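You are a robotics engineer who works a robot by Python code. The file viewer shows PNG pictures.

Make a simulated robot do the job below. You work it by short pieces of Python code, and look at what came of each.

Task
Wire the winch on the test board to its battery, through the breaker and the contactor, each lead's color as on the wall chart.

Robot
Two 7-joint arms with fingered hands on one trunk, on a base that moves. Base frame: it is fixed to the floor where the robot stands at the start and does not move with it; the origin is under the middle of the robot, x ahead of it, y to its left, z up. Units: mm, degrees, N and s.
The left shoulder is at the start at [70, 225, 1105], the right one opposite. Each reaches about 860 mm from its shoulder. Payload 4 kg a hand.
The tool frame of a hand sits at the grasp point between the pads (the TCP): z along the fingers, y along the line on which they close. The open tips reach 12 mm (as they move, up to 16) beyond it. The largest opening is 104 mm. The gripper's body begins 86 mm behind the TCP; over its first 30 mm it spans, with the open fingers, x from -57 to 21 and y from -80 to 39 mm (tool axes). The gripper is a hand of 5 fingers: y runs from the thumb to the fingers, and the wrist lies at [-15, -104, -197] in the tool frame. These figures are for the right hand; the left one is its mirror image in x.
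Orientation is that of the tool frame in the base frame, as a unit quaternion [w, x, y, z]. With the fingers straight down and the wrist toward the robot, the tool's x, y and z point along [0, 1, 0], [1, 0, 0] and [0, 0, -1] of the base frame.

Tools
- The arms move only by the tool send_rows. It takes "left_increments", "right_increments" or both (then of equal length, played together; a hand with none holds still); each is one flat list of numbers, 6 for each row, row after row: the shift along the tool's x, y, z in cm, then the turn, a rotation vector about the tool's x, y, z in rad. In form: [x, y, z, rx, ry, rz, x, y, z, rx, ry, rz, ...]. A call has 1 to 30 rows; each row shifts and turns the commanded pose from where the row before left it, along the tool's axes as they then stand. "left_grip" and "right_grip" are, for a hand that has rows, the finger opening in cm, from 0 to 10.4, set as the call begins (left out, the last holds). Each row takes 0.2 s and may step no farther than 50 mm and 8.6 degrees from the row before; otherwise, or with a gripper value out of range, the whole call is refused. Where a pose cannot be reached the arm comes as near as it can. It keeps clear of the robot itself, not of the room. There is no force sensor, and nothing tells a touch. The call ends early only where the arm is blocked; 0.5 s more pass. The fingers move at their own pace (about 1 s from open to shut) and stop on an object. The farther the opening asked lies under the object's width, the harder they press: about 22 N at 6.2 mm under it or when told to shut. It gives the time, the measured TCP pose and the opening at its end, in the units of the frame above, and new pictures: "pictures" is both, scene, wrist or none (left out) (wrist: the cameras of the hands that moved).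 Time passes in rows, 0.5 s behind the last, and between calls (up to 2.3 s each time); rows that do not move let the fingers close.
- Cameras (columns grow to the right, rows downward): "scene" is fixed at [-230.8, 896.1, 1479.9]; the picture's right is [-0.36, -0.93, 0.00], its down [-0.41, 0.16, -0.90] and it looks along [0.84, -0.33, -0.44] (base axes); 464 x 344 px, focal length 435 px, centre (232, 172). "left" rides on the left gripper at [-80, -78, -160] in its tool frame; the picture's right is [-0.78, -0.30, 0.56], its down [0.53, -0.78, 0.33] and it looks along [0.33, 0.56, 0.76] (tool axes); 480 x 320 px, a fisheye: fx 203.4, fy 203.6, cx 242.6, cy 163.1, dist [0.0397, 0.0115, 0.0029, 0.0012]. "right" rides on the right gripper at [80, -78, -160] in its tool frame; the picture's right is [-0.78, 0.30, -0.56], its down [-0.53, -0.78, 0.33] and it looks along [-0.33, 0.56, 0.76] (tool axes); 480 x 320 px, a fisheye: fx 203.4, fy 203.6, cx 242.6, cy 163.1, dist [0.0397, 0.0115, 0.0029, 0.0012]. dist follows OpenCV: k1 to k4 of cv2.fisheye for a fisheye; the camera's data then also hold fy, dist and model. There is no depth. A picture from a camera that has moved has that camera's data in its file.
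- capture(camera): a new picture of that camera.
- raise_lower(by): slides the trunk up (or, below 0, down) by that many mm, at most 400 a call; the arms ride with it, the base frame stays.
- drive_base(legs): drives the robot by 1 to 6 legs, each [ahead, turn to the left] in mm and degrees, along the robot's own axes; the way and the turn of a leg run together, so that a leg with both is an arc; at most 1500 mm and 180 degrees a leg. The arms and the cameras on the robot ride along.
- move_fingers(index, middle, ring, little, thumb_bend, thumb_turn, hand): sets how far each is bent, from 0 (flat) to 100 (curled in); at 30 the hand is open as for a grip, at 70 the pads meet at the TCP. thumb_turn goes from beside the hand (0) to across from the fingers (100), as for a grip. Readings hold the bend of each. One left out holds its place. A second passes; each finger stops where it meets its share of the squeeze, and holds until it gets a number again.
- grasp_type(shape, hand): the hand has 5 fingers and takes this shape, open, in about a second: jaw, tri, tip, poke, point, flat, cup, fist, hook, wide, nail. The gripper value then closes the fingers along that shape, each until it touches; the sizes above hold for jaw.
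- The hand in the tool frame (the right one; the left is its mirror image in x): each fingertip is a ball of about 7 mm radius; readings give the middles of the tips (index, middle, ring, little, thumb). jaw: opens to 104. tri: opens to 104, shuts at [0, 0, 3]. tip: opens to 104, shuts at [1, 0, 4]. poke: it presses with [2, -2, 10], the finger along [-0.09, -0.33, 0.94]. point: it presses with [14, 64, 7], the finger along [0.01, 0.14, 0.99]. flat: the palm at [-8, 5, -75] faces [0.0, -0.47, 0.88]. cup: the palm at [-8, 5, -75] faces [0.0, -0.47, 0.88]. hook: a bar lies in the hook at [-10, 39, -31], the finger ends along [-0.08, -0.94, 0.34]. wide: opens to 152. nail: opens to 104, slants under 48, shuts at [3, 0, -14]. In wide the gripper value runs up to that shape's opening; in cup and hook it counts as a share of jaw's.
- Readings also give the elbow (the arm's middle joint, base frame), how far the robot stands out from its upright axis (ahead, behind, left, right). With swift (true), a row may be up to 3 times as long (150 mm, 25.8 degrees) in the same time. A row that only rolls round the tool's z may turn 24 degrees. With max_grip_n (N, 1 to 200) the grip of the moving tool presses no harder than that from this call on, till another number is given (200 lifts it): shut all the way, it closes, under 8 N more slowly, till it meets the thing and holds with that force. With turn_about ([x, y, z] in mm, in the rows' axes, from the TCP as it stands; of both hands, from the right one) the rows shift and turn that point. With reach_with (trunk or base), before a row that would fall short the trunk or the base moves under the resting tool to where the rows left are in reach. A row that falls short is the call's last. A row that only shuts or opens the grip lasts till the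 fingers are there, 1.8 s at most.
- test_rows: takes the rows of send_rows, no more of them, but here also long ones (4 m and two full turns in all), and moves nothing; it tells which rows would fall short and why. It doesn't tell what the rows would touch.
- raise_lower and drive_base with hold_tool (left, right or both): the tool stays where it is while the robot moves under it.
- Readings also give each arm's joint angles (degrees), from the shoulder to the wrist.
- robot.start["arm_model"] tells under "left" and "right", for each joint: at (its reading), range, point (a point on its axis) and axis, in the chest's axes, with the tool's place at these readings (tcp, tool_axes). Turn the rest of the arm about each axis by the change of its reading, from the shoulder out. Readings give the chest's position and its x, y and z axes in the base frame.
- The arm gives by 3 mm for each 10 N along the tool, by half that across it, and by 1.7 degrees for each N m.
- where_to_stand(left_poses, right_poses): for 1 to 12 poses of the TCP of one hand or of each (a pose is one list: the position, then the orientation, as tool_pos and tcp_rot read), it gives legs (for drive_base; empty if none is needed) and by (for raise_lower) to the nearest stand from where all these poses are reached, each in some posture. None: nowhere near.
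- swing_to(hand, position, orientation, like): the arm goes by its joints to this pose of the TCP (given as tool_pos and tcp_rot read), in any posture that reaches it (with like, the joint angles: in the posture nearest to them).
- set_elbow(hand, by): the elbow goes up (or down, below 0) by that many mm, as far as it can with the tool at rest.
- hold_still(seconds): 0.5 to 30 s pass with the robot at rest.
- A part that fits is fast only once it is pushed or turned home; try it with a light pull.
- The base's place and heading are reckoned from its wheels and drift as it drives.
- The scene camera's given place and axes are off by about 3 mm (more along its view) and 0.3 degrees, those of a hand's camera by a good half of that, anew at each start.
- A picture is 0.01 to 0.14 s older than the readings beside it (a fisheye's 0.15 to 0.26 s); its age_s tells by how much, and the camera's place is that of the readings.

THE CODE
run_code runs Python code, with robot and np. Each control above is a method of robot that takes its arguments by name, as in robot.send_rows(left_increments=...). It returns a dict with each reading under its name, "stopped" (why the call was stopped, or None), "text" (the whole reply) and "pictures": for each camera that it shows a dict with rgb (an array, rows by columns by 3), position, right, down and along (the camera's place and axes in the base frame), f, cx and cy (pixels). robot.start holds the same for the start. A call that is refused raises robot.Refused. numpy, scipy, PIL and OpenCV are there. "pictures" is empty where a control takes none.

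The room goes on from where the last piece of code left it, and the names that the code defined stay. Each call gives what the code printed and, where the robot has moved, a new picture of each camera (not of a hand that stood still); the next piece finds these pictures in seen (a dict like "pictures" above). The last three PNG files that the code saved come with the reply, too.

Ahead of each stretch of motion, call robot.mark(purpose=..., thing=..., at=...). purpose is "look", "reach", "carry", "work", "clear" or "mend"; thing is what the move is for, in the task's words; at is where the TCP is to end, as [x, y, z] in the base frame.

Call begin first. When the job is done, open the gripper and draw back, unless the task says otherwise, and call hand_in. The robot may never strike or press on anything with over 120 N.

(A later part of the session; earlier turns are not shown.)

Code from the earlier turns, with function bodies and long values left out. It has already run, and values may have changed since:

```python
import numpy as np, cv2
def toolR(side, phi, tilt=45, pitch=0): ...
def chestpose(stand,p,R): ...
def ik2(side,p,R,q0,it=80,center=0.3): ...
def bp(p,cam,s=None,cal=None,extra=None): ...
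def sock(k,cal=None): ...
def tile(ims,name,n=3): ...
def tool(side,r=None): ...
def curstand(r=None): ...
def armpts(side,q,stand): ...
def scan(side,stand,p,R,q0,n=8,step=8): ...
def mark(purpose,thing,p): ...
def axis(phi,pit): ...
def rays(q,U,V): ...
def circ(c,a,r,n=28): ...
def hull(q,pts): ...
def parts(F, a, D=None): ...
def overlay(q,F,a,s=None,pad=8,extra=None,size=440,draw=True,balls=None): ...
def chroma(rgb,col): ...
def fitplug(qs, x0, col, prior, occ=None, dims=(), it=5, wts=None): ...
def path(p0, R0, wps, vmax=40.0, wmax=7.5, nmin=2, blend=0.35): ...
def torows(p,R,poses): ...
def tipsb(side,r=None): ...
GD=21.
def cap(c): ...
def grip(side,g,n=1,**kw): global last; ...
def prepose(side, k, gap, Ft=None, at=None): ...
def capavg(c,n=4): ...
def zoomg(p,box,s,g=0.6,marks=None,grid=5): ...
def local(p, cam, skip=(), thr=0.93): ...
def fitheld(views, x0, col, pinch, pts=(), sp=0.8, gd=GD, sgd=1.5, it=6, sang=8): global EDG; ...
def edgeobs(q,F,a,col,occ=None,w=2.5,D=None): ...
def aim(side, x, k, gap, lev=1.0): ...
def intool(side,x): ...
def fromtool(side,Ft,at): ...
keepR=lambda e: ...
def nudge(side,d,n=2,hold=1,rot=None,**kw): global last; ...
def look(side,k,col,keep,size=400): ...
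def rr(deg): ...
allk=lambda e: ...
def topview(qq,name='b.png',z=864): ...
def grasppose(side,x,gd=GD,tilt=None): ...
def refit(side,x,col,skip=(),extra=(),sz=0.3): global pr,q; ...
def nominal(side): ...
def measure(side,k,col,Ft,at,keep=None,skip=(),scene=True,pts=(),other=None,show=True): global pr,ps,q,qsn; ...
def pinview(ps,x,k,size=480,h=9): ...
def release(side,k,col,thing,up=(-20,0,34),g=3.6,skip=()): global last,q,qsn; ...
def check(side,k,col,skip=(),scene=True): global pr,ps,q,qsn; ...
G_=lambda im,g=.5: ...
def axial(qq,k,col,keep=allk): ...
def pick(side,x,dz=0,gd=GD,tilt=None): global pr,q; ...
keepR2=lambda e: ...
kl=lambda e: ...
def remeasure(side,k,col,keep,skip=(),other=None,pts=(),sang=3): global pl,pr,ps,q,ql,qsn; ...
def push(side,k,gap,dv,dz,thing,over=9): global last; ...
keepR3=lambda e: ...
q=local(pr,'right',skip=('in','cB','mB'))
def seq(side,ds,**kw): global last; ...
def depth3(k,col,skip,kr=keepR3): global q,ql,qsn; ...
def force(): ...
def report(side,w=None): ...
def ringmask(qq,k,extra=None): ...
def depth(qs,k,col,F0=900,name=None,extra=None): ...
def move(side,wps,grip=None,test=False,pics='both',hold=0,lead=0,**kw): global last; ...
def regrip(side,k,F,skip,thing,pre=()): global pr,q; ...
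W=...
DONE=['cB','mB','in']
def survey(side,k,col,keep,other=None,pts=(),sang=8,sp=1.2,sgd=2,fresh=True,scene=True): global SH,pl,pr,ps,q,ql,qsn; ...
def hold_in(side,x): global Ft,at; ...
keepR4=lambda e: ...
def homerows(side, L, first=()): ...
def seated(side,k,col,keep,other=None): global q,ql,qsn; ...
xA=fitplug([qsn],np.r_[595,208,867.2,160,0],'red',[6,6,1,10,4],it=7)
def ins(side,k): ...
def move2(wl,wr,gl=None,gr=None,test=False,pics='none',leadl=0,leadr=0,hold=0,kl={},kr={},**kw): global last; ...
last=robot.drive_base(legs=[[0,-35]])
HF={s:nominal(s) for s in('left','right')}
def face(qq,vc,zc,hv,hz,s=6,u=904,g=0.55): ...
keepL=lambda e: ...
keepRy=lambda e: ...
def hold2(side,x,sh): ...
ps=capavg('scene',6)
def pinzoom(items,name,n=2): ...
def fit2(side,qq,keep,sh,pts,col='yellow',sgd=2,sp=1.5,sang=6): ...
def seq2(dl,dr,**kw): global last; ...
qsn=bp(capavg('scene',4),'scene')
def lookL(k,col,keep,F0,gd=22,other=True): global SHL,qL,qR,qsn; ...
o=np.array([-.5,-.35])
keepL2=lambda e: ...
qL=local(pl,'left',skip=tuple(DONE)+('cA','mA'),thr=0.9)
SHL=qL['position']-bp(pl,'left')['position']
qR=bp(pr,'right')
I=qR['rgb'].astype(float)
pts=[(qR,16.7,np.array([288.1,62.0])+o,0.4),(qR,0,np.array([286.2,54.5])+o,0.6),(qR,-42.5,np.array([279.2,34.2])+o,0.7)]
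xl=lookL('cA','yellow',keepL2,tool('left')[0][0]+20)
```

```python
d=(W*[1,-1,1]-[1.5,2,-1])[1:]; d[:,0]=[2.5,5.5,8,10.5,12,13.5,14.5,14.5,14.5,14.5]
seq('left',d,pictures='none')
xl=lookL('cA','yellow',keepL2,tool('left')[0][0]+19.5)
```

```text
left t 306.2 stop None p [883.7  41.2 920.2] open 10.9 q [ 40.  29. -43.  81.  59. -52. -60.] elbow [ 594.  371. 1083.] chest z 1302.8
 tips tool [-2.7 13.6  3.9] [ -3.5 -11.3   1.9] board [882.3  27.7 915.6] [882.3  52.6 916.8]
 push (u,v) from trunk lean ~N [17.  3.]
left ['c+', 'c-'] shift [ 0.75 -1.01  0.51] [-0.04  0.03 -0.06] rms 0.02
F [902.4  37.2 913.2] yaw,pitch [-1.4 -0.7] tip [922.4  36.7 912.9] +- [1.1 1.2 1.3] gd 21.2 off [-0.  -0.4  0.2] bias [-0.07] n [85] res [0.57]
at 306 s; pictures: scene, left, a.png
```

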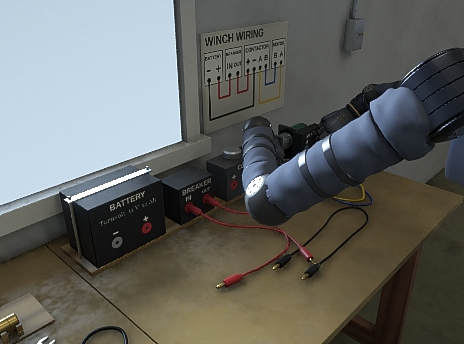

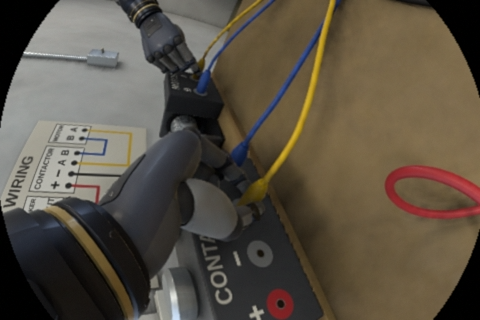

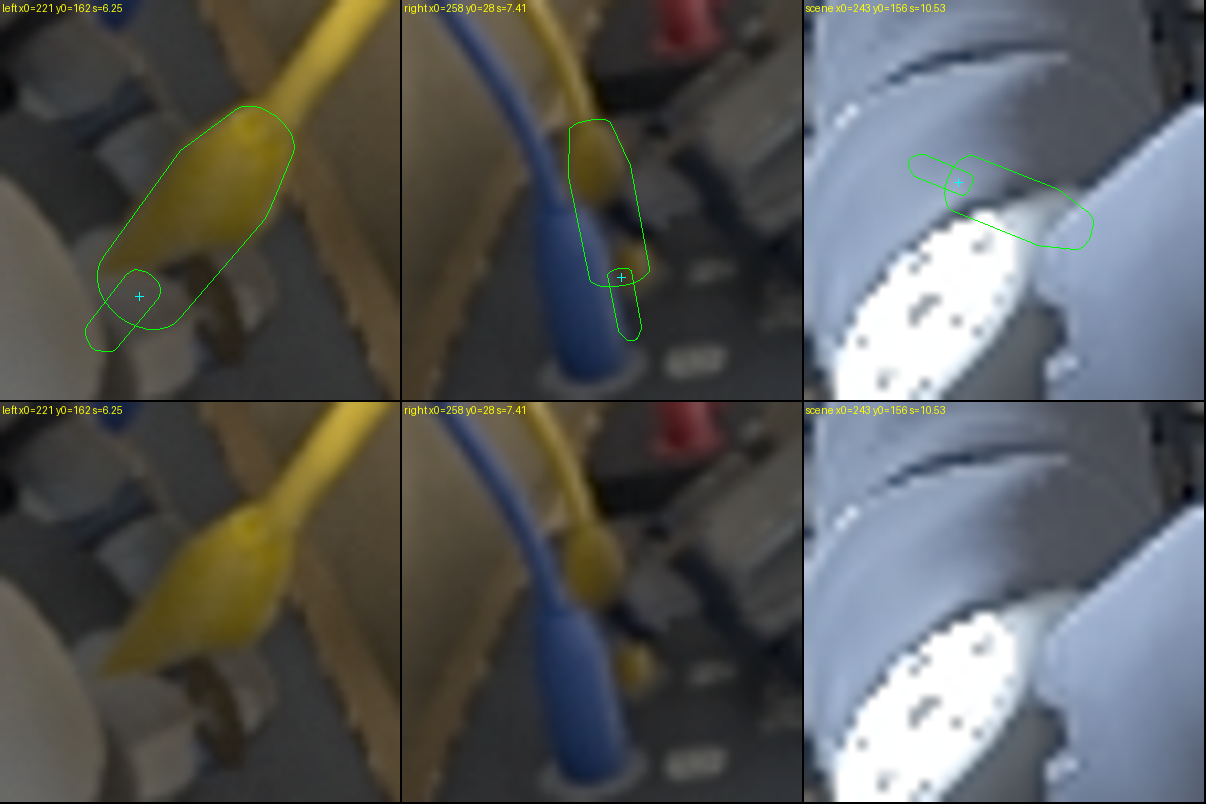

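```python
dl=[[1.5,1.5,-1],[2.5,0,-2],[2.5,-1,-.5],[-4,-2,0],[-11,-4,.3],[-17.5,-5.5,.3],[-17.5,-5.5,.3]]
dr=[[0,0,0]]*4+[[-2.5,.3,0],[-5.5,.8,0]]
mark('work','yellow lead plugs, light pull',tool('left')[0])
seq2(dl,dr,pictures='none')
xl=lookL('cA','yellow',keepL2,903)
xp=np.r_[sock('mA')-[1,0,0],0,0]; xr=fitheld([(qR,keepRy,1)],xp,'yellow',xp[:3]-[19,0,0],sp=1.5,gd=19,sgd=5,sang=4,it=8)
tile([overlay(kk,sock('mA'),axis(0,0),size=400,pad=9,draw=d) for d in(True,False) for kk in(qR,qL,qsn)],'b.png',3)
```

```text
left t 307.7 stop None p [880.5  41.7 919.3] open 10.2 q [ 38.  29. -44.  84.  56. -52. -57.] elbow [ 592.  375. 1078.] chest z 1301.9
 tips tool [-2.7 13.6  3.9] [ -2.2 -11.    2.5] board [879.3  28.1 914.6] [880.4  52.7 916. ]
 push (u,v) from trunk lean ~N [-13.  -0.]
right t 307.7 stop None p [ 882.8 -265.1  917.6] open 9.1 q [  66.   25.  -78.   40.  125.  -50. -128.] elbow [ 478. -344. 1178.] chest z 1301.9
 tips tool [ 0.9 12.5  4. ] [ -0.2 -12.5   2.8] board [ 884.8 -252.7  913.8] [ 884.3 -277.7  915.5]
 push (u,v) from trunk lean ~N [-13.  -0.]
left ['c+', 'c-'] shift [ 2.82 -0.55  0.99] [ 0.01  0.06 -0.12] rms 0.06
F [902.2  37.5 913.4] yaw,pitch [-0.8 -0.2] tip [922.2  37.2 913.3] +- [1.2 1.5 1.7] gd 21.2 off [-0.  -0.3  0.3] bias [0.02] n [78] res [0.36]
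F [ 901.2 -268.1  912.8] yaw,pitch [ 0.2 -0.6] tip [ 921.2 -268.1  912.6] +- [2.1 1.4 1.4] gd 17.2 off [ 0.  -1.1 -0.2] bias [0.17] n [72] res [0.29]
at 308 s; pictures: scene, a.png, b.png
```

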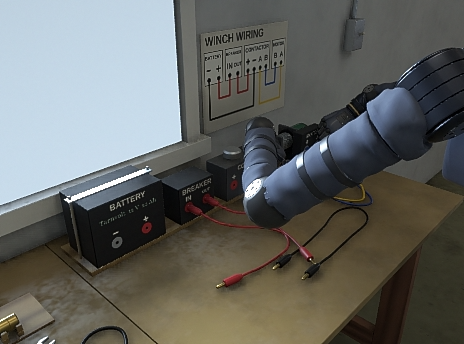

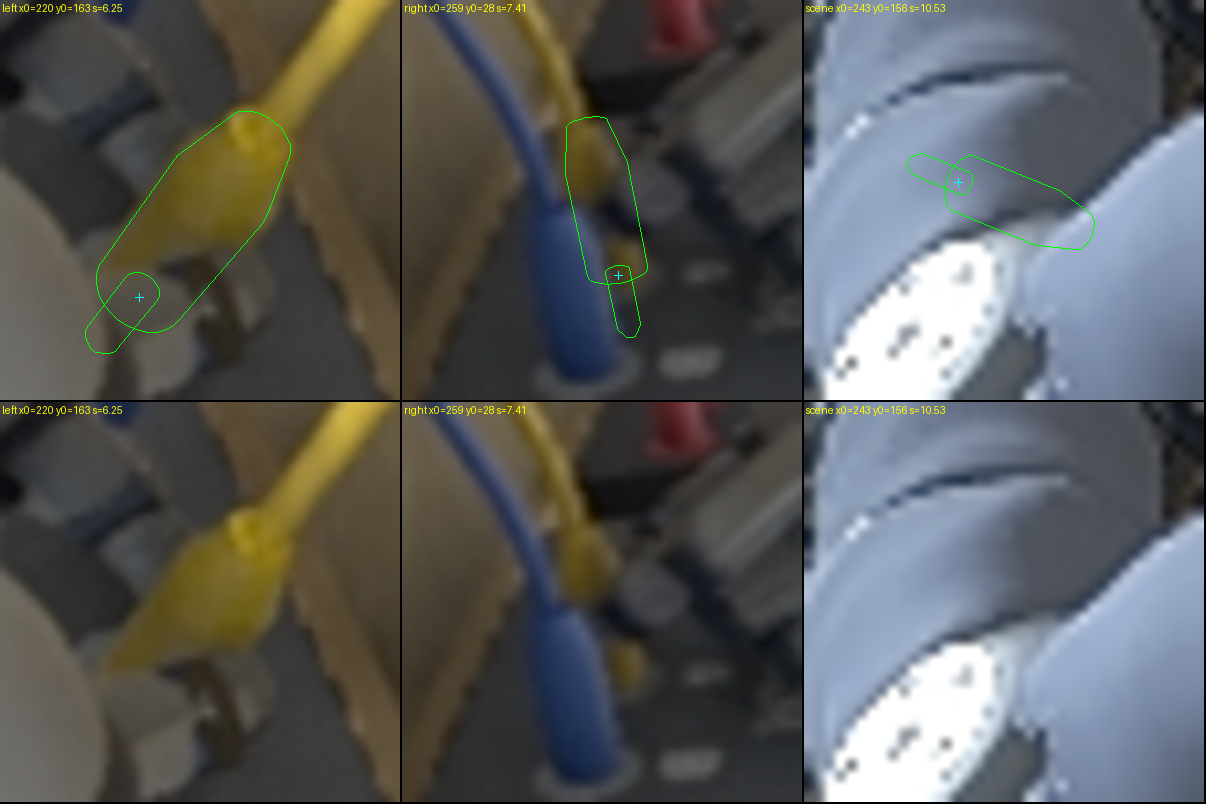

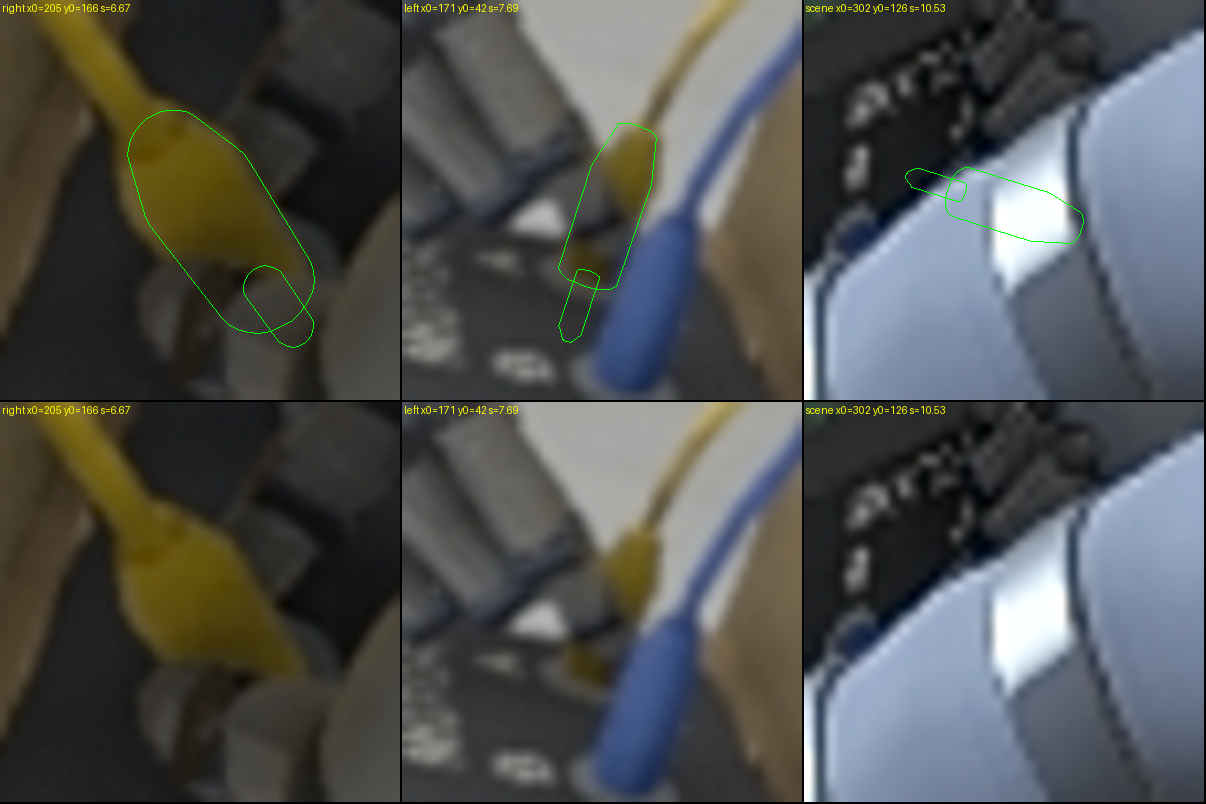

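```python
DONE+=['cA','mA']
st=curstand()
def camview(side,p,R,X):
    s=1 if side=='right' else -1
    c=p+R@np.array([80*s,-78,-160]); rt=R@np.array([-.78,.30*s,-.56*s]); dn=R@np.array([-.53*s,-.78,.33]); al=R@np.array([-.33*s,.56,.76])
    d=np.array(X)-c; n=np.linalg.norm(d); th=np.arccos(d@al/n); r=203.4*th*(1+.04*th*th); a=np.arctan2(d@dn,d@rt)
    return c.round(),round(n),(242.6+r*np.cos(a)).round(),(163+r*np.sin(a)).round(),round(np.degrees(np.arctan2(-d[2],abs(d[1]))))
for p,ph,t in [((820,-60,975),10,10),((820,-60,975),20,15),((825,-70,970),25,20),((830,-50,970),0,5)]:
    R=toolR('right',ph,t); p=np.array(p,float)
    qq,e,m=ik2('right',*chestpose(st,p,R),np.array(last['right_joint angles']))
    print(p,ph,t,[camview('right',p,R,sock(k)-[10,0,0]) for k in('c+','c-','bat+')],qq.round(),round(m),[a.round() for a in armpts('right',qq,st)[1:3]])
pg,Rg=grasppose('left',xA)
for tilt in(37,33,30):
  pg,Rg=grasppose('left',xA,tilt=tilt)
  for nm,q0 in(('hi',[74,28,-118,97,85,-106,147]),('lo',[4,-21,3,87,-67,-113,58])):
    for z in(1300,1380,1440):
        s2=st[:3]+(z,); qq,e,m=ik2('left',*chestpose(s2,pg,Rg),np.array(q0,float)); print(tilt,nm,z,qq.round(),round(e,1),round(m),[a.round() for a in armpts('left',qq,s2)[1:]])
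```

```text
[820. -60. 975.] 10 10 [(array([ 729., -155., 1119.]), 394, np.float64(283.0), np.float64(147.0), 35), (array([ 729., -155., 1119.]), 359, np.float64(277.0), np.float64(164.0), 40), (array([ 729., -155., 1119.]), 645, np.float64(308.0), np.float64(89.0), 19)] [ 65.   8. -63.  52.  92. -77. -86.] 31 [array([ 524., -262., 1173.]), array([ 819., -166., 1172.])]
[820. -60. 975.] 20 15 [(array([ 735., -174., 1109.]), 401, np.float64(284.0), np.float64(164.0), 32), (array([ 735., -174., 1109.]), 363, np.float64(276.0), np.float64(180.0), 37), (array([ 735., -174., 1109.]), 658, np.float64(314.0), np.float64(115.0), 18)] [ 65.   8. -61.  50.  93. -79. -98.] 31 [array([ 524., -260., 1172.]), array([ 821., -171., 1169.])]
[825. -70. 970.] 25 20 [(array([ 740., -196., 1093.]), 409, np.float64(283.0), np.float64(168.0), 28), (array([ 740., -196., 1093.]), 369, np.float64(274.0), np.float64(181.0), 32), (array([ 740., -196., 1093.]), 672, np.float64(313.0), np.float64(125.0), 16)] [  64.    9.  -59.   49.   94.  -80. -108.] 32 [array([ 520., -264., 1166.]), array([ 821., -187., 1161.])]
[830. -50. 970.] 0 5 [(array([ 736., -128., 1122.]), 373, np.float64(276.0), np.float64(131.0), 38), (array([ 736., -128., 1122.]), 340, np.float64(271.0), np.float64(150.0), 44), (array([ 736., -128., 1122.]), 620, np.float64(295.0), np.float64(63.0), 20)] [ 66.   5. -63.  47.  90. -75. -76.] 28 [array([ 531., -246., 1176.]), array([ 828., -154., 1168.])]
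37 hi 1300 [  77.   24. -122.   96.   87. -103.  146.] 0.0 12 [array([ 682.,  315., 1220.]), array([ 669.,   63., 1038.]), array([729.,  65., 951.])]
37 hi 1380 [  62.   22. -115.   82.   75. -104.  140.] 0.0 11 [array([ 654.,  310., 1226.]), array([ 669.,   63., 1038.]), array([729.,  65., 951.])]
37 hi 1440 [  51.   18. -107.   69.   64. -103.  133.] 0.0 12 [array([ 621.,  300., 1234.]), array([ 669.,   63., 1038.]), array([729.,  65., 951.])]
37 lo 1300 [   5.  -23.    1.   96.  -75. -115.   48.] 18.2 0 [array([373., 147., 999.]), array([ 672.,   70., 1035.]), array([733.,  73., 950.])]
37 lo 1380 [   5.  -19.    1.   82.  -65. -112.   62.] 0.0 3 [array([ 378.,  165., 1072.]), array([ 669.,   63., 1038.]), array([729.,  65., 951.])]
37 lo 1440 [   7.  -15.   -1.   69.  -56. -107.   73.] 0.0 8 [array([ 397.,  183., 1127.]), array([ 669.,   63., 1038.]), array([729.,  65., 951.])]
33 hi 1300 [  76.   26. -120.   99.   84. -103.  150.] 0.0 12 [array([ 681.,  326., 1219.]), array([ 658.,   69., 1045.]), array([723.,  67., 962.])]
33 hi 1380 [  61.   24. -113.   86.   71. -104.  144.] 0.0 11 [array([ 652.,  323., 1224.]), array([ 658.,   69., 1045.]), array([723.,  67., 962.])]
33 hi 1440 [  50.   21. -105.   73.   60. -103.  137.] 0.0 12 [array([ 618.,  314., 1232.]), array([ 658.,   69., 1045.]), array([723.,  67., 962.])]
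33 lo 1300 [   3.  -23.   -1.   99.  -73. -115.   50.] 7.1 0 [array([362., 149., 998.]), array([ 659.,   71., 1044.]), array([725.,  70., 962.])]
33 lo 1380 [   2.  -18.   -1.   86.  -62. -111.   64.] 0.0 4 [array([ 367.,  173., 1068.]), array([ 658.,   69., 1045.]), array([723.,  67., 962.])]
33 lo 1440 [   5.  -14.   -3.   73.  -54. -106.   75.] 0.0 9 [array([ 384.,  192., 1123.]), array([ 658.,   69., 1045.]), array([723.,  67., 962.])]
30 hi 1300 [  76.   27. -119.  102.   81. -103.  153.] 0.0 12 [array([ 679.,  333., 1216.]), array([ 650.,   73., 1050.]), array([719.,  69., 970.])]
30 hi 1380 [  60.   25. -111.   89.   68. -104.  147.] 0.0 11 [array([ 649.,  332., 1221.]), array([ 650.,   73., 1050.]), array([719.,  69., 970.])]
30 hi 1440 [  48.   22. -103.   76.   56. -103.  140.] 0.0 12 [array([ 614.,  324., 1229.]), array([ 650.,   73., 1050.]), array([719.,  69., 970.])]
30 lo 1300 [   1.  -23.   -3.  102.  -71. -115.   52.] 0.0 0 [array([355., 152., 997.]), array([ 650.,   73., 1050.]), array([719.,  69., 970.])]
30 lo 1380 [   1.  -18.   -3.   89.  -61. -110.   65.] 0.0 5 [array([ 359.,  179., 1066.]), array([ 650.,   73., 1050.]), array([719.,  69., 970.])]
30 lo 1440 [   3.  -13.   -5.   76.  -53. -105.   76.] 0.0 10 [array([ 375.,  199., 1121.]), array([ 650.,   73., 1050.]), array([719.,  69., 970.])]
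at 308 s; pictures: none, as the robot has not moved
```

```python
pl_,Rl=tool('left'); pr_,Rr=tool('right')
pre=lambda p,R:[(p+np.array(d,float),R) for d in([4,0,0],[4,0,0],[3,0,1],[0,0,6])]
PL=pre(pl_,Rl); PL+=path(*PL[-1],[(pl_+[-14,2,42],Rl),(np.array([815,62,1010.]),toolR('left',12,30))],vmax=25)
park=(np.array([822,-75,990.]),toolR('right',5,10))
PR=pre(pr_,Rr); PR+=path(*PR[-1],[(pr_+[-22,5,62],toolR('right',0,33)),park],vmax=35)
n=max(len(PL),len(PR)); PL+=[PL[-1]]*(n-len(PL)); PR+=[PR[-1]]*(n-len(PR))
a=dict(left_increments=torows(pl_,Rl,PL),right_increments=torows(pr_,Rr,PR))
t=robot.test_rows(**a)['text']; print(n,t[:100])
if 'every row' in t:
    mark('clear','yellow lead plugs',PL[-1][0])
    last=robot.send_rows(left_grip=3.2,right_grip=3.2,pictures='none',**a); report('left',PL[-1]); report('right',park)
    pl=capavg('left',4); pr=capavg('right',4); qsn=bp(capavg('scene',5),'scene')
    qL=local(pl,'left',skip=tuple(DONE)); qR=local(pr,'right',skip=tuple(DONE))
    tile(depth([qL,qR,qsn],'cA','yellow',F0=903)+depth([qL,qR,qsn],'mA','yellow',F0=903),'a.png',3)
```

```text
13 every row is in reach
left fingertips at the last pose, as now bent (base frame): [[724.0, 382.0, 10
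left t 310.8 stop None p [ 811.9   61.4 1008.3] open 32.3 q [ 34.  34. -40. 112.  35. -69. -23.] elbow [ 571.  404. 1078.] chest z 1302.5
 err [-3.11 -0.63 -1.7 ] [-0.19  0.24 -0.22]
 tips tool [-0.1 23.8  3.5] [ -0.4 -24.1   3.5] board [ 818.4   38.4 1005.3] [ 808.3   85.2 1005. ]
 push (u,v) from trunk lean ~N [-1. -2.]
right t 310.8 stop None p [818.2 -74.4 990.3] open 31.8 q [ 80.  15. -94.  57. 121. -61. -84.] elbow [ 528. -300. 1244.] chest z 1302.5
 err [-3.77  0.6   0.3 ] [0.08 0.13 0.29]
 tips tool [ 0.7 22.9  3.8] [  0.  -24.1   2.9] board [816.1 -51.6 986.5] [820.9 -98.3 987.4]
 push (u,v) from trunk lean ~N [-1. -2.]
left ['c+', 'c-'] shift [ 0.95 -1.38  0.81] [-0.09  0.11 -0.04] rms 0.02
no rings
F [904.8  37.7 912.8] yaw,pitch [ 0.1 -0. ] tip [924.8  37.7 912.8] +- [0.9 0.4 0.6] gd 24.8 off [ 0.  -0.4  0.1] bias [0.14] n [38] res [0.16]
F [903.   38.6 913.2] yaw,pitch [0.1 0.1] tip [923.   38.7 913.2] +- [10.   0.7  0.7] gd 23.0 off [-0.   0.5  0.4] bias [-0.51] n [6] res [0.58]
F [890.8  37.8 913.2] yaw,pitch [-0.  0.] tip [910.8  37.8 913.2] +- [5.1 0.6 0.6] gd 10.8 off [-0.  -0.2  0.5] bias [0.28] n [10] res [0.8]
F [ 906.2 -267.2  912.9] yaw,pitch [ 0.1 -0.1] tip [ 926.2 -267.2  912.8] +- [0.9 0.6 0.5] gd 26.2 off [ 0.  -0.1  0.2] bias [-0.02] n [35] res [0.21]
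F [ 903.  -267.1  912.7] yaw,pitch [0. 0.] tip [ 923.  -267.1  912.7] +- [10.   0.5  0.5] gd 23.0 off [0. 0. 0.] bias [0.] n [0] res [nan]
F [ 903.  -267.2  912.8] yaw,pitch [-0.  0.] tip [ 923.  -267.2  912.8] +- [10.   0.5  0.6] gd 23.0 off [-0.  -0.   0.1] bias [0.08] n [1] res [1.02]
at 311 s; pictures: scene, right, left, a.png
```

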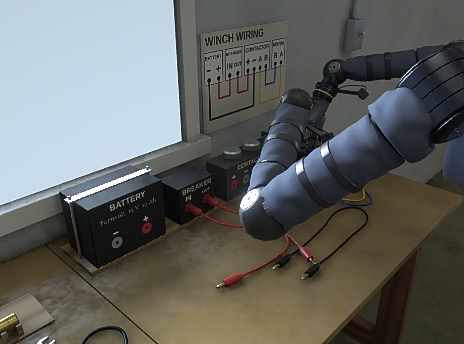

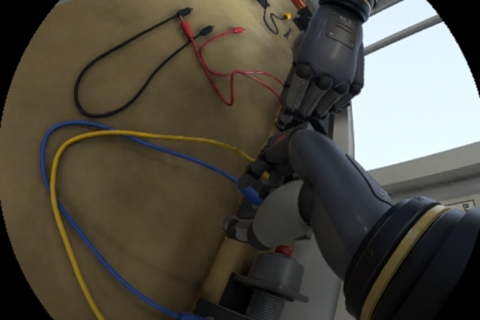

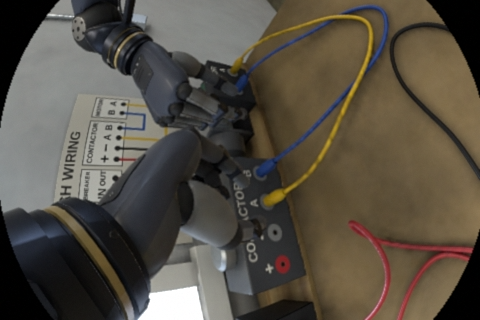

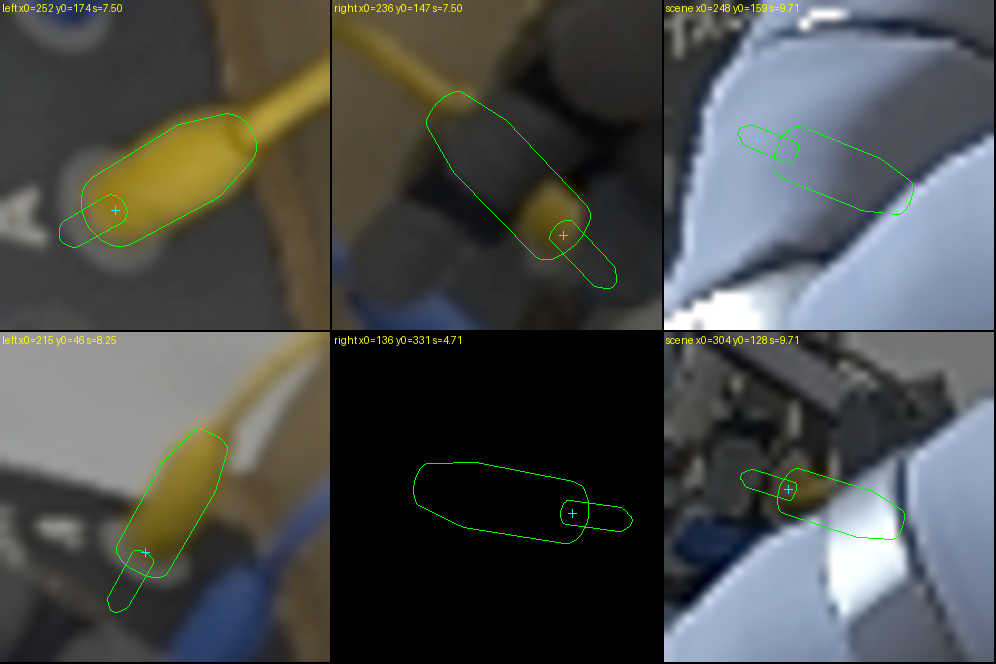

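```python
xA2=fitplug([qR,qsn],xA,'red',[6,6,2,10,5],it=7)
tile([overlay(k_,xA2[:3],axis(*xA2[3:]),size=500,pad=10) for k_ in(qR,qsn)],'a.png',2)
st=curstand(); pg,Rg=grasppose('left',xA2,tilt=35)
def pathq(side,wps,q0,st,**k):
    p,R=tool(side); out=[]; qq=np.array(q0,float)
    for pp,RR in path(p,R,wps,**k):
        qq,e,m=ik2(side,*chestpose(st,pp,RR),qq,it=12,center=0.1); out.append((qq,e,m))
    return out
wl=[(np.array([740,150,1010.]),toolR('left',75,25)),(np.array([650,195,965.]),toolR('left',130,30)),(pg+[0,0,30],Rg)]
P=path(*tool('left'),wl); print(len(P))
print(robot.test_rows(left_increments=torows(*tool('left'),P))['text'])
# joint-space swing to the high-elbow posture
qh,e,m=ik2('left',*chestpose(st,pg+[0,0,32],Rg),np.array([77,24,-122,96,87,-103,146.])); print(qh.round(),e,m)
q0=np.array(last['left_joint angles'])
for t in np.linspace(0,1,9):
    qq=q0+(qh-q0)*t; print([a.round() for a in armpts('left',qq,st)])
```

```text
fit [594.62 216.35 871.32 155.03  -0.32  -0.32  -0.1 ] n [57, 30] rms [0.1, 0.12]
22
every row is in reach
left fingertips at the last pose, as now bent (base frame): [[474.0, 467.0, 900.0], [496.0, 440.0, 946.0], [487.0, 437.0, 963.0], [481.0, 436.0, 975.0], [474.0, 420.0, 901.0]]
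[  82.   26. -123.  102.   90. -103.  149.] 6.650021362624393e-14 12.075710624555725
[array([ 812.,   60., 1009.]), array([ 574.,  404., 1079.]), array([ 708.,  146., 1188.]), array([ 651.,  107., 1108.])]
[array([754.,  27., 981.]), array([ 594.,  391., 1093.]), array([ 696.,  110., 1181.]), array([ 624.,   58., 1124.])]
[array([698.,  12., 959.]), array([ 613.,  378., 1110.]), array([ 682.,   82., 1171.]), array([ 609.,   17., 1132.])]
[array([651.,  15., 939.]), array([ 630.,  367., 1128.]), array([ 669.,   60., 1158.]), array([ 605.,  -17., 1126.])]
[array([616.,  32., 923.]), array([ 646.,  356., 1149.]), array([ 658.,   46., 1142.]), array([ 611.,  -41., 1104.])]
[array([596.,  61., 908.]), array([ 659.,  346., 1172.]), array([ 650.,   40., 1124.]), array([ 628.,  -47., 1068.])]
[array([590., 101., 898.]), array([ 670.,  338., 1197.]), array([ 648.,   42., 1106.]), array([ 655.,  -29., 1028.])]
[array([598., 150., 895.]), array([ 679.,  331., 1223.]), array([ 652.,   52., 1088.]), array([688.,  12., 998.])]
[array([615., 207., 904.]), array([ 686.,  325., 1250.]), array([ 662.,   70., 1074.]), array([725.,  70., 989.])]
at 311 s; pictures: scene, a.png
```

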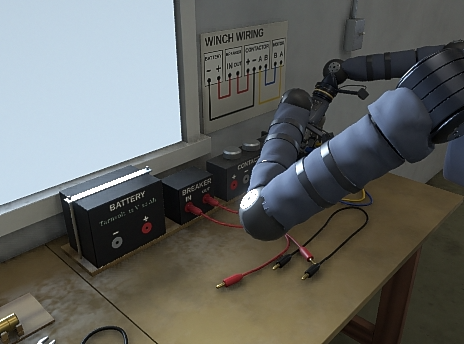

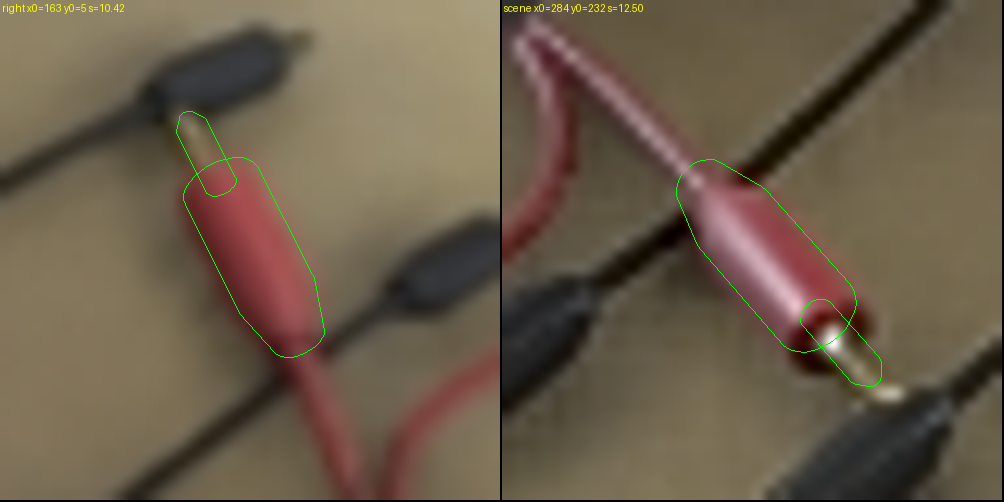

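```python
xA=np.r_[593,214,868,155,0]; pg,Rg=grasppose('left',xA,tilt=36)
wl=[(np.array([735,150,1010.]),toolR('left',75,27)),(np.array([645,198,965.]),toolR('left',132,32)),(pg+[0,0,30],Rg)]
P=path(*tool('left'),wl,wmax=8.3)
pc,Rc=prepose('left','c+',15,*nominal('left'))
back=[(pg,Rg),(pg+[0,0,60],Rg),(np.array([680,190,990.]),toolR('left',110,36)),(np.array([760,150,1000.]),toolR('left',55,37)),(np.array([820,138,960.]),toolR('left',10,37)),(pc,Rc)]
print(len(P)); print(robot.test_rows(left_increments=torows(*tool('left'),P+back))['text'])
for dz,dp in((-3,5),(0,10)):
    pg2,Rg2=grasppose('left',xA+[0,0,0,dp,0],tilt=36)
    print(robot.test_rows(left_increments=torows(*tool('left'),P+[(pg2+[0,0,dz],Rg2)]))['text'][:200])
```

```text
20
every row is in reach
left fingertips at the last pose, as now bent (base frame): [[727.0, 455.0, 915.0], [695.0, 469.0, 961.0], [702.0, 476.0, 978.0], [706.0, 479.0, 990.0], [706.0, 497.0, 916.0]]
every row is in reach
left fingertips at the last pose, as now bent (base frame): [[471.0, 466.0, 867.0], [497.0, 441.0, 913.0], [488.0, 437.0, 929.0], [483.0, 436.0, 942.0], [476.0, 419.0, 868.0]]
every row is in reach
left fingertips at the last pose, as now bent (base frame): [[469.0, 468.0, 870.0], [497.0, 445.0, 916.0], [489.0, 440.0, 932.0], [483.0, 438.0, 945.0], [477.0, 421.0, 871.0]]
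at 311 s; pictures: scene
```

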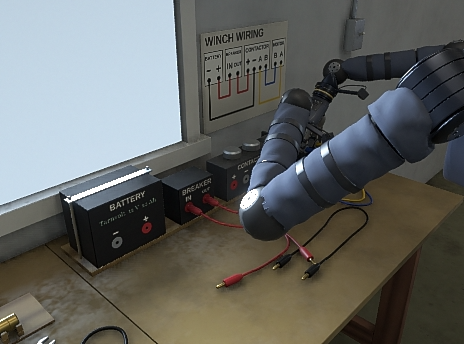

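```python
mark('reach','red lead plug',pg)
move('left',wl,wmax=8.3,hold=1,pics='none')
pl=capavg('left',3); qL=bp(pl,'left'); qsn=bp(capavg('scene',4),'scene'); qR=bp(capavg('right',3),'right')
xA=fitplug([qL],np.r_[593,214,868,155,0],'red',[5,5,1,6,3],it=8)
tile([overlay(qL,xA[:3],axis(*xA[3:]),size=600,pad=25,balls=tipsb('left')),overlay(qR,xA[:3],axis(*xA[3:]),size=600,pad=12),overlay(qsn,xA[:3],axis(*xA[3:]),size=600,pad=12,balls=tipsb('left'))],'a.png',3)
```

```text
left t 317.2 stop None p [614.3 205.3 902.4] open 32.3 q [  82.   25. -123.  101.   91. -104.  148.] elbow [ 682.  320. 1247.] chest z 1299.8
 err [0.77 0.23 0.68] [0.56 0.26 0.14]
 tips tool [-0.1 23.8  3.5] [ -0.4 -24.1   3.5] board [622.5 227.8 899.7] [602.6 184.2 899.2]
 push (u,v) from trunk lean ~N [-1.  0.]
fit [591.65 219.66 868.21 152.34  -2.63  -0.11] n [100] rms [0.14]
at 317 s; pictures: scene, left, a.png
```

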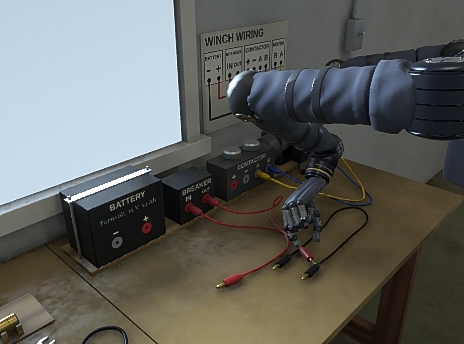

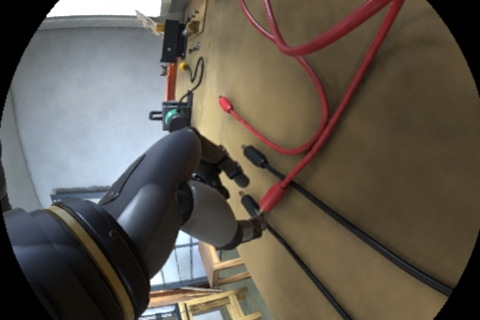

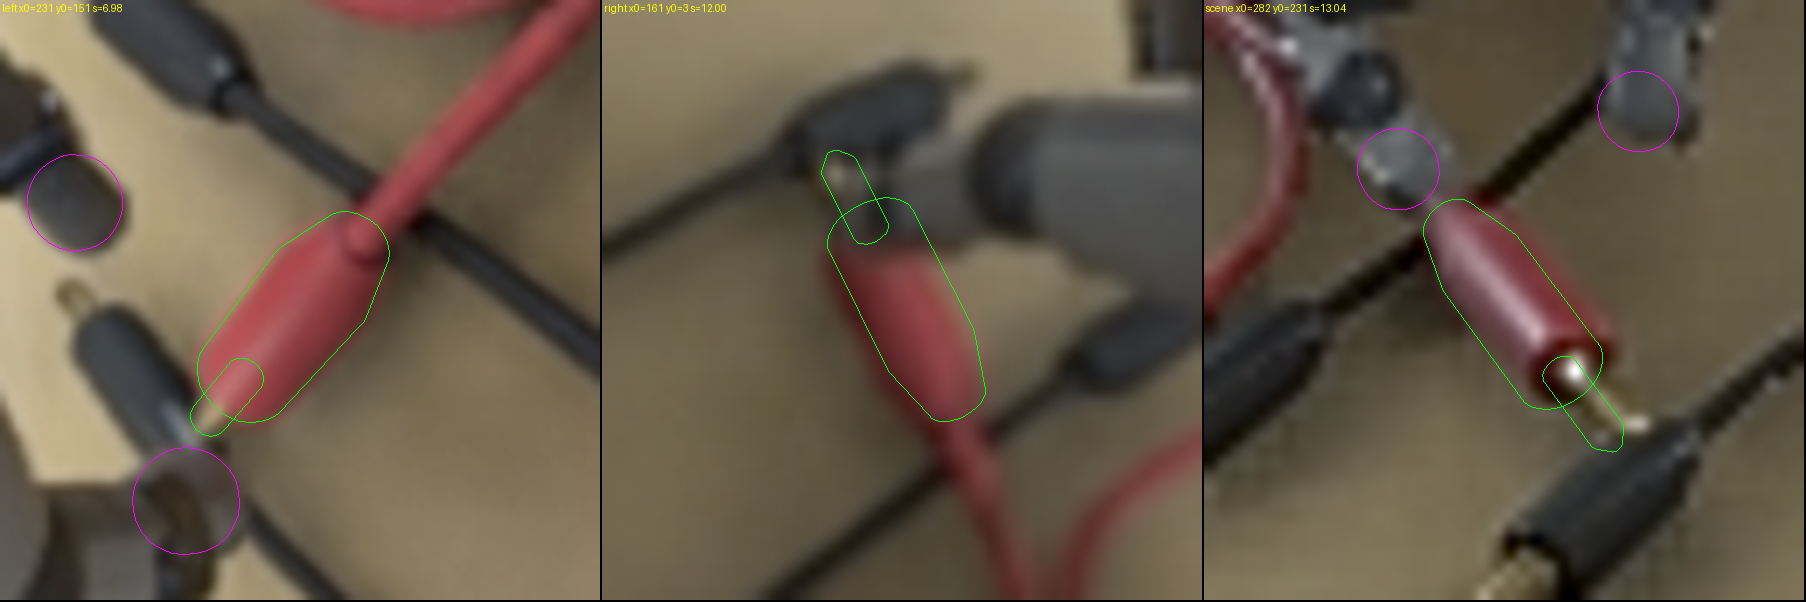

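```python
xA=fitheld([(qL,allk,1)],xA,'red',xA[:3]-21*axis(*xA[3:]),sp=3,gd=21,sgd=5,sang=6,it=7,pts=[(qsn,0,(309.7,258.7),0.7),(qsn,16.7,(314.2,262.7),0.7)])
def pick2(side,x,g=None,dz=0,gd=GD,tilt=None):
    global pr,q
    pg,Rg=grasppose(side,x,gd,tilt); pg=pg+[0,0,dz]
    move(side,[(pg+[0,0,9],Rg),(pg,Rg)],grip=g,vmax=11,nmin=3,pics='none')
    grip(side,0.0,n=4)
    pr=capavg(side,2); q=bp(pr,side)
    tile([overlay(q,x[:3],axis(*x[3:]),size=500,pad=20,balls=tipsb(side),draw=d) for d in(True,False)],'a.png',2)
tile([overlay(k_,xA[:3],axis(*xA[3:]),size=500,pad=12) for k_ in(qL,qR,qsn)],'b.png',3)
print(grasppose('left',xA)[0])
```

```text
F [592.3 218.9 868.7] yaw,pitch [152.2  -2.8] tip [574.6 228.2 867.8] +- [0.8 0.9 0.7] gd 20.1 off [-0.2 -0.4  0.6] bias [-0.12] n [101] res [0.34, 0.94, 2.04]
[612.3736676  208.98591346 871.69681404]
at 317 s; pictures: b.png
```

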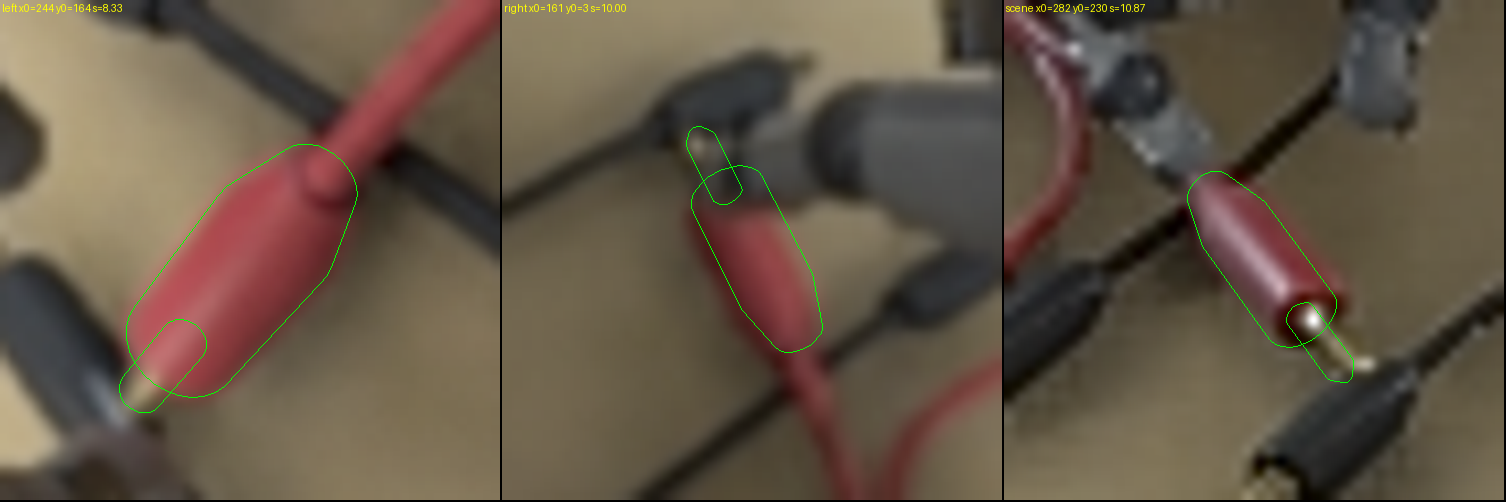

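```python
xA=np.r_[591.8,219.4,868.3,152.5,-2.6]
pick2('left',xA,g=2.7,dz=0.7,tilt=38)
```

```text
left t 318.7 stop None p [610.5 209.3 873.5] open 26.2 q [  78.   23. -125.   98.   88. -102.  145.] elbow [ 683.  311. 1229.] chest z 1299.8
 err [-1.51 -0.3   1.13] [-0.37 -0.03 -0.15]
 tips tool [ 0.1 20.   3.5] [  0.3 -20.8   2.9] board [617.8 228.  870.7] [599.  191.8 871.5]
 push (u,v) from trunk lean ~N [-0.  1.]
left t 320.6 stop None p [610.7 209.3 873.3] open 12.8 q [  78.   23. -125.   97.   88. -102.  145.] elbow [ 683.  311. 1229.] chest z 1299.8
 tips tool [-1.  13.2  3.4] [ -1.2 -13.    2.9] board [615.7 221.6 869.9] [603.9 198.1 870.3]
 push (u,v) from trunk lean ~N [-0.  1.]
at 321 s; pictures: scene, left, a.png
```

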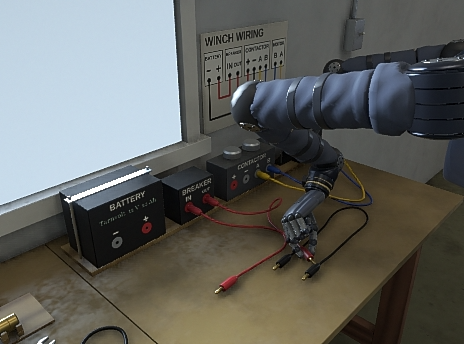

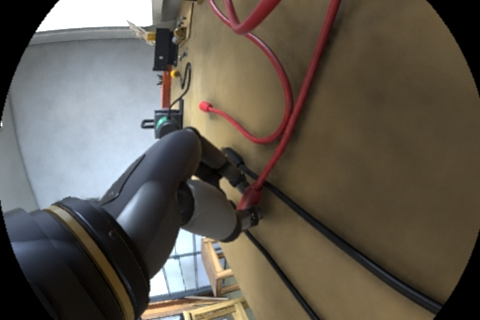

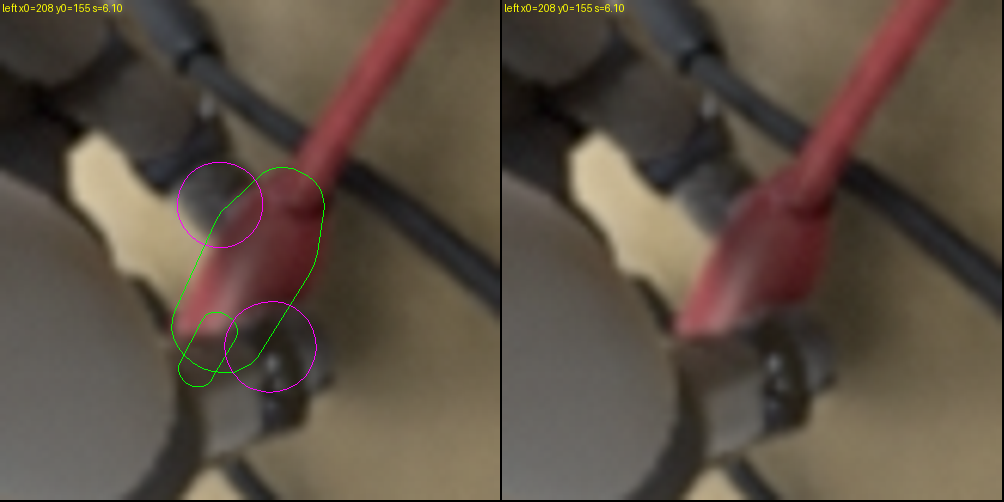

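```python
st=curstand(); res=[]
for u in(820,840,860):
 for v in(-45,-65):
  for z in(975,1000,1030,1060):
   for ph in(-30,-15,0,15,30):
    for t in(10,20,30,40,50):
        p=np.array([u,v,z],float); R=toolR('right',ph,t)
        c=[camview('right',p,R,sock(k)-[d,0,0]) for k in('c+','c-') for d in(-12,30)]
        if all(((k[2]<218) or (k[3]<112 and k[2]<330)) and k[3]>40 for k in c): res.append((c[1][1],c[1][4],u,v,z,ph,t,[(int(k[2]),int(k[3])) for k in c],c[0][0]))
res.sort(key=lambda r:r[0])
for r in res[:14]: print(r)
```

```text
code146:6: RuntimeWarning: invalid value encountered in arccos
  d=np.array(X)-c; n=np.linalg.norm(d); th=np.arccos(d@al/n); r=203.4*th*(1+.04*th*th); a=np.arctan2(d@dn,d@rt)
(281, 32, 860, -45, 975, -30, 50, [(236, 63), (228, 46), (228, 93), (218, 78)], array([ 670.,  -26., 1017.]))
(290, 38, 860, -45, 975, -30, 40, [(233, 70), (220, 54), (227, 99), (213, 85)], array([ 679.,  -30., 1046.]))
(291, 38, 860, -45, 1000, -30, 50, [(220, 63), (211, 45), (212, 91), (200, 77)], array([ 670.,  -26., 1042.]))
(296, 32, 840, -45, 975, -30, 50, [(239, 71), (232, 55), (231, 99), (223, 85)], array([ 650.,  -26., 1017.]))
(300, 42, 860, -45, 975, -30, 30, [(231, 77), (215, 62), (228, 105), (211, 93)], array([ 692.,  -38., 1074.]))
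(302, 43, 860, -45, 1000, -30, 40, [(218, 71), (205, 56), (212, 100), (197, 87)], array([ 679.,  -30., 1071.]))
(302, 35, 860, -65, 975, -30, 40, [(235, 59), (223, 42), (229, 87), (216, 72)], array([ 679.,  -50., 1046.]))
(304, 38, 840, -45, 975, -30, 40, [(237, 77), (226, 62), (233, 105), (220, 92)], array([ 659.,  -30., 1046.]))
(305, 38, 840, -45, 1000, -30, 50, [(224, 70), (216, 54), (216, 97), (206, 84)], array([ 650.,  -26., 1042.]))
(305, 44, 860, -45, 1030, -30, 50, [(203, 62), (192, 46), (194, 90), (180, 76)], array([ 670.,  -26., 1072.]))
(307, 29, 840, -65, 975, -30, 50, [(242, 60), (235, 44), (234, 87), (227, 73)], array([ 650.,  -46., 1017.]))
(310, 45, 860, -45, 975, -30, 20, [(230, 84), (211, 72), (230, 111), (210, 101)], array([ 709.,  -48., 1098.]))
(311, 32, 820, -45, 975, -30, 50, [(242, 77), (236, 63), (235, 104), (227, 92)], array([ 630.,  -26., 1017.]))
(312, 42, 840, -45, 975, -30, 30, [(237, 83), (223, 70), (235, 110), (219, 99)], array([ 672.,  -38., 1074.]))
at 321 s; pictures: none, as the robot has not moved
```

```python
HF['left']=nominal('left'); pc,Rc=prepose('left','c+',14,*HF['left'])
p,R=tool('left')
wl=[(p+[4,-3,45],toolR('left',148,38)),(np.array([660,155,965.]),toolR('left',100,40)),(np.array([735,120,972.]),toolR('left',45,42)),(np.array([805,132,945.]),toolR('left',8,39)),(pc,Rc)]
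park=(np.array([848,-58,988.]),toolR('right',-25,37))
n=len(path(p,R,wl,wmax=8.3,vmax=30)); nr=len(path(*tool('right'),[park])); print(n,nr)
print([camview('right',*park,sock(k)-[10,0,0]) for k in('c+','c-')])
qq,e,m=ik2('right',*chestpose(st,*park),np.array(last['right_joint angles'])); print(qq.round(),m,[a.round() for a in armpts('right',qq,st)[1:]])
if move2(wl,[park],test=True,kl=dict(wmax=8.3,vmax=30),leadr=n-nr):
    mark('carry','red lead plug to contactor +',pc)
    move2(wl,[park],kl=dict(wmax=8.3,vmax=30),leadr=n-nr,hold=1)
```

```text
22 8
[(array([ 670.,  -61., 1068.]), 337, np.float64(227.0), np.float64(71.0), 38), (array([ 670.,  -61., 1068.]), 310, np.float64(221.0), np.float64(97.0), 46)]
[ 67.  22. -83.  87.  43. -42. -17.] 44.50182810719646 [array([ 488., -327., 1178.]), array([ 707., -107., 1155.]), array([ 670.,  -61., 1068.])]
22 rows; every row is in reach
left fingertips at the last pose, as now bent (base frame): [[724.0, 465.0, 914.0], [691.0, 467.0, 969.0], [699.0, 473.0, 984.0], [704.0, 477.0, 995.0], [712.0, 488.0, 915.0]]
right fingertips at the last pose, as now bent (base frame): [[798.0, 322.0, 985.0], [776.0, 295.0, 1031.0], [783.0, 292.0, 1048.0], [788.0, 290.0, 1060.0], [798.0, 275.0, 986.0]]
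left t 325.7 stop None p [846.4 135.1 919.1] open 12.1 q [  88.   50. -127.  101.    6.  -16.   36.] elbow [ 638.  460. 1278.] chest z 1300.3
 err [ 0.15 -1.1   1.44] [ 0.04 -0.15 -0.35]
 tips tool [-1.6 12.   4.1] [  0.5 -13.6   3.4] board [847.9 123.1 914.8] [848.4 148.8 916.6]
 push (u,v) from trunk lean ~N [1. 3.]
right t 325.7 stop None p [846.3 -58.7 988.3] open 31.8 q [  84.   21. -107.   87.   43.  -30.    4.] elbow [ 514. -332. 1259.] chest z 1300.3
 err [-1.67 -0.67  0.3 ] [0.21 0.2  0.07]
 tips tool [ 0.7 22.9  3.8] [  0.  -24.1   2.9] board [857.5 -38.6 984.9] [837.7 -81.3 985.9]
 push (u,v) from trunk lean ~N [1. 3.]
at 326 s; pictures: scene, right, left
```

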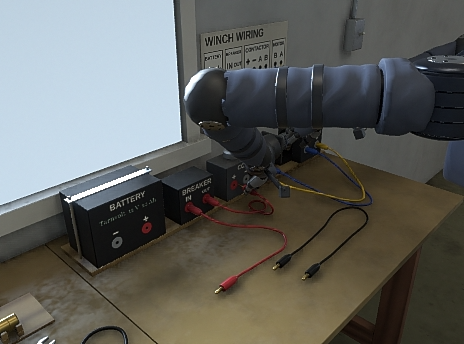

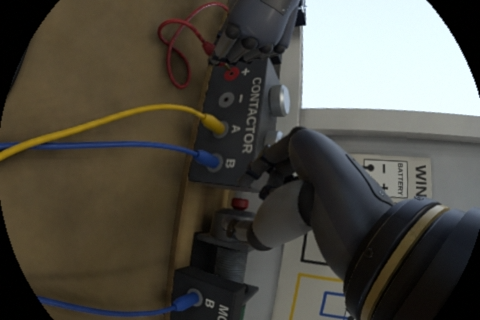

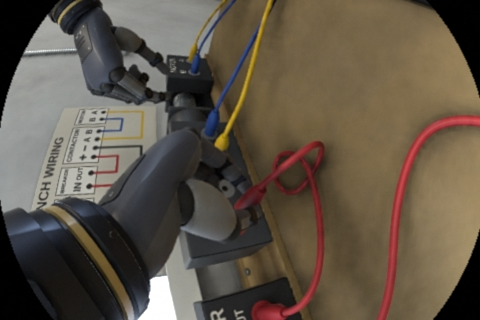

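```python
def snap(k,nl=5,nr=6,ns=6,thr=0.9):
    global pl,pr,ps,qL,qR,qsn,SHL
    pl=capavg('left',nl); pr=capavg('right',nr); ps=capavg('scene',ns); qsn=bp(ps,'scene')
    qL=local(pl,'left',skip=tuple(DONE)+tuple(k),thr=thr); SHL=qL['position']-bp(pl,'left')['position']
    qR=local(pr,'right',skip=tuple(DONE),thr=thr)
snap(['c+'])
xl=fromtool('left',*HF['left']); xl[:3]+=SHL
tile([overlay(k_,xl[:3],axis(*xl[3:]),size=430,pad=8,draw=d,extra=[sock('c+'),sock('c-')]) for d in(True,False) for k_ in(qL,qR,qsn)],'a.png',3)
tile([zoomg(qL,(235,120,345,230),5,g=0.7,grid=10),zoomg(qR,(140,0,250,110),5,g=0.6,grid=10),zoomg(qsn,(215,165,295,235),7,g=0.7,grid=10)],'b.png',3)
```

```text
no rings
right ['c+', 'c-'] shift [-0.67  0.08  0.07] [-0.07  0.02  0.03] rms 0.05
at 326 s; pictures: a.png, b.png
```

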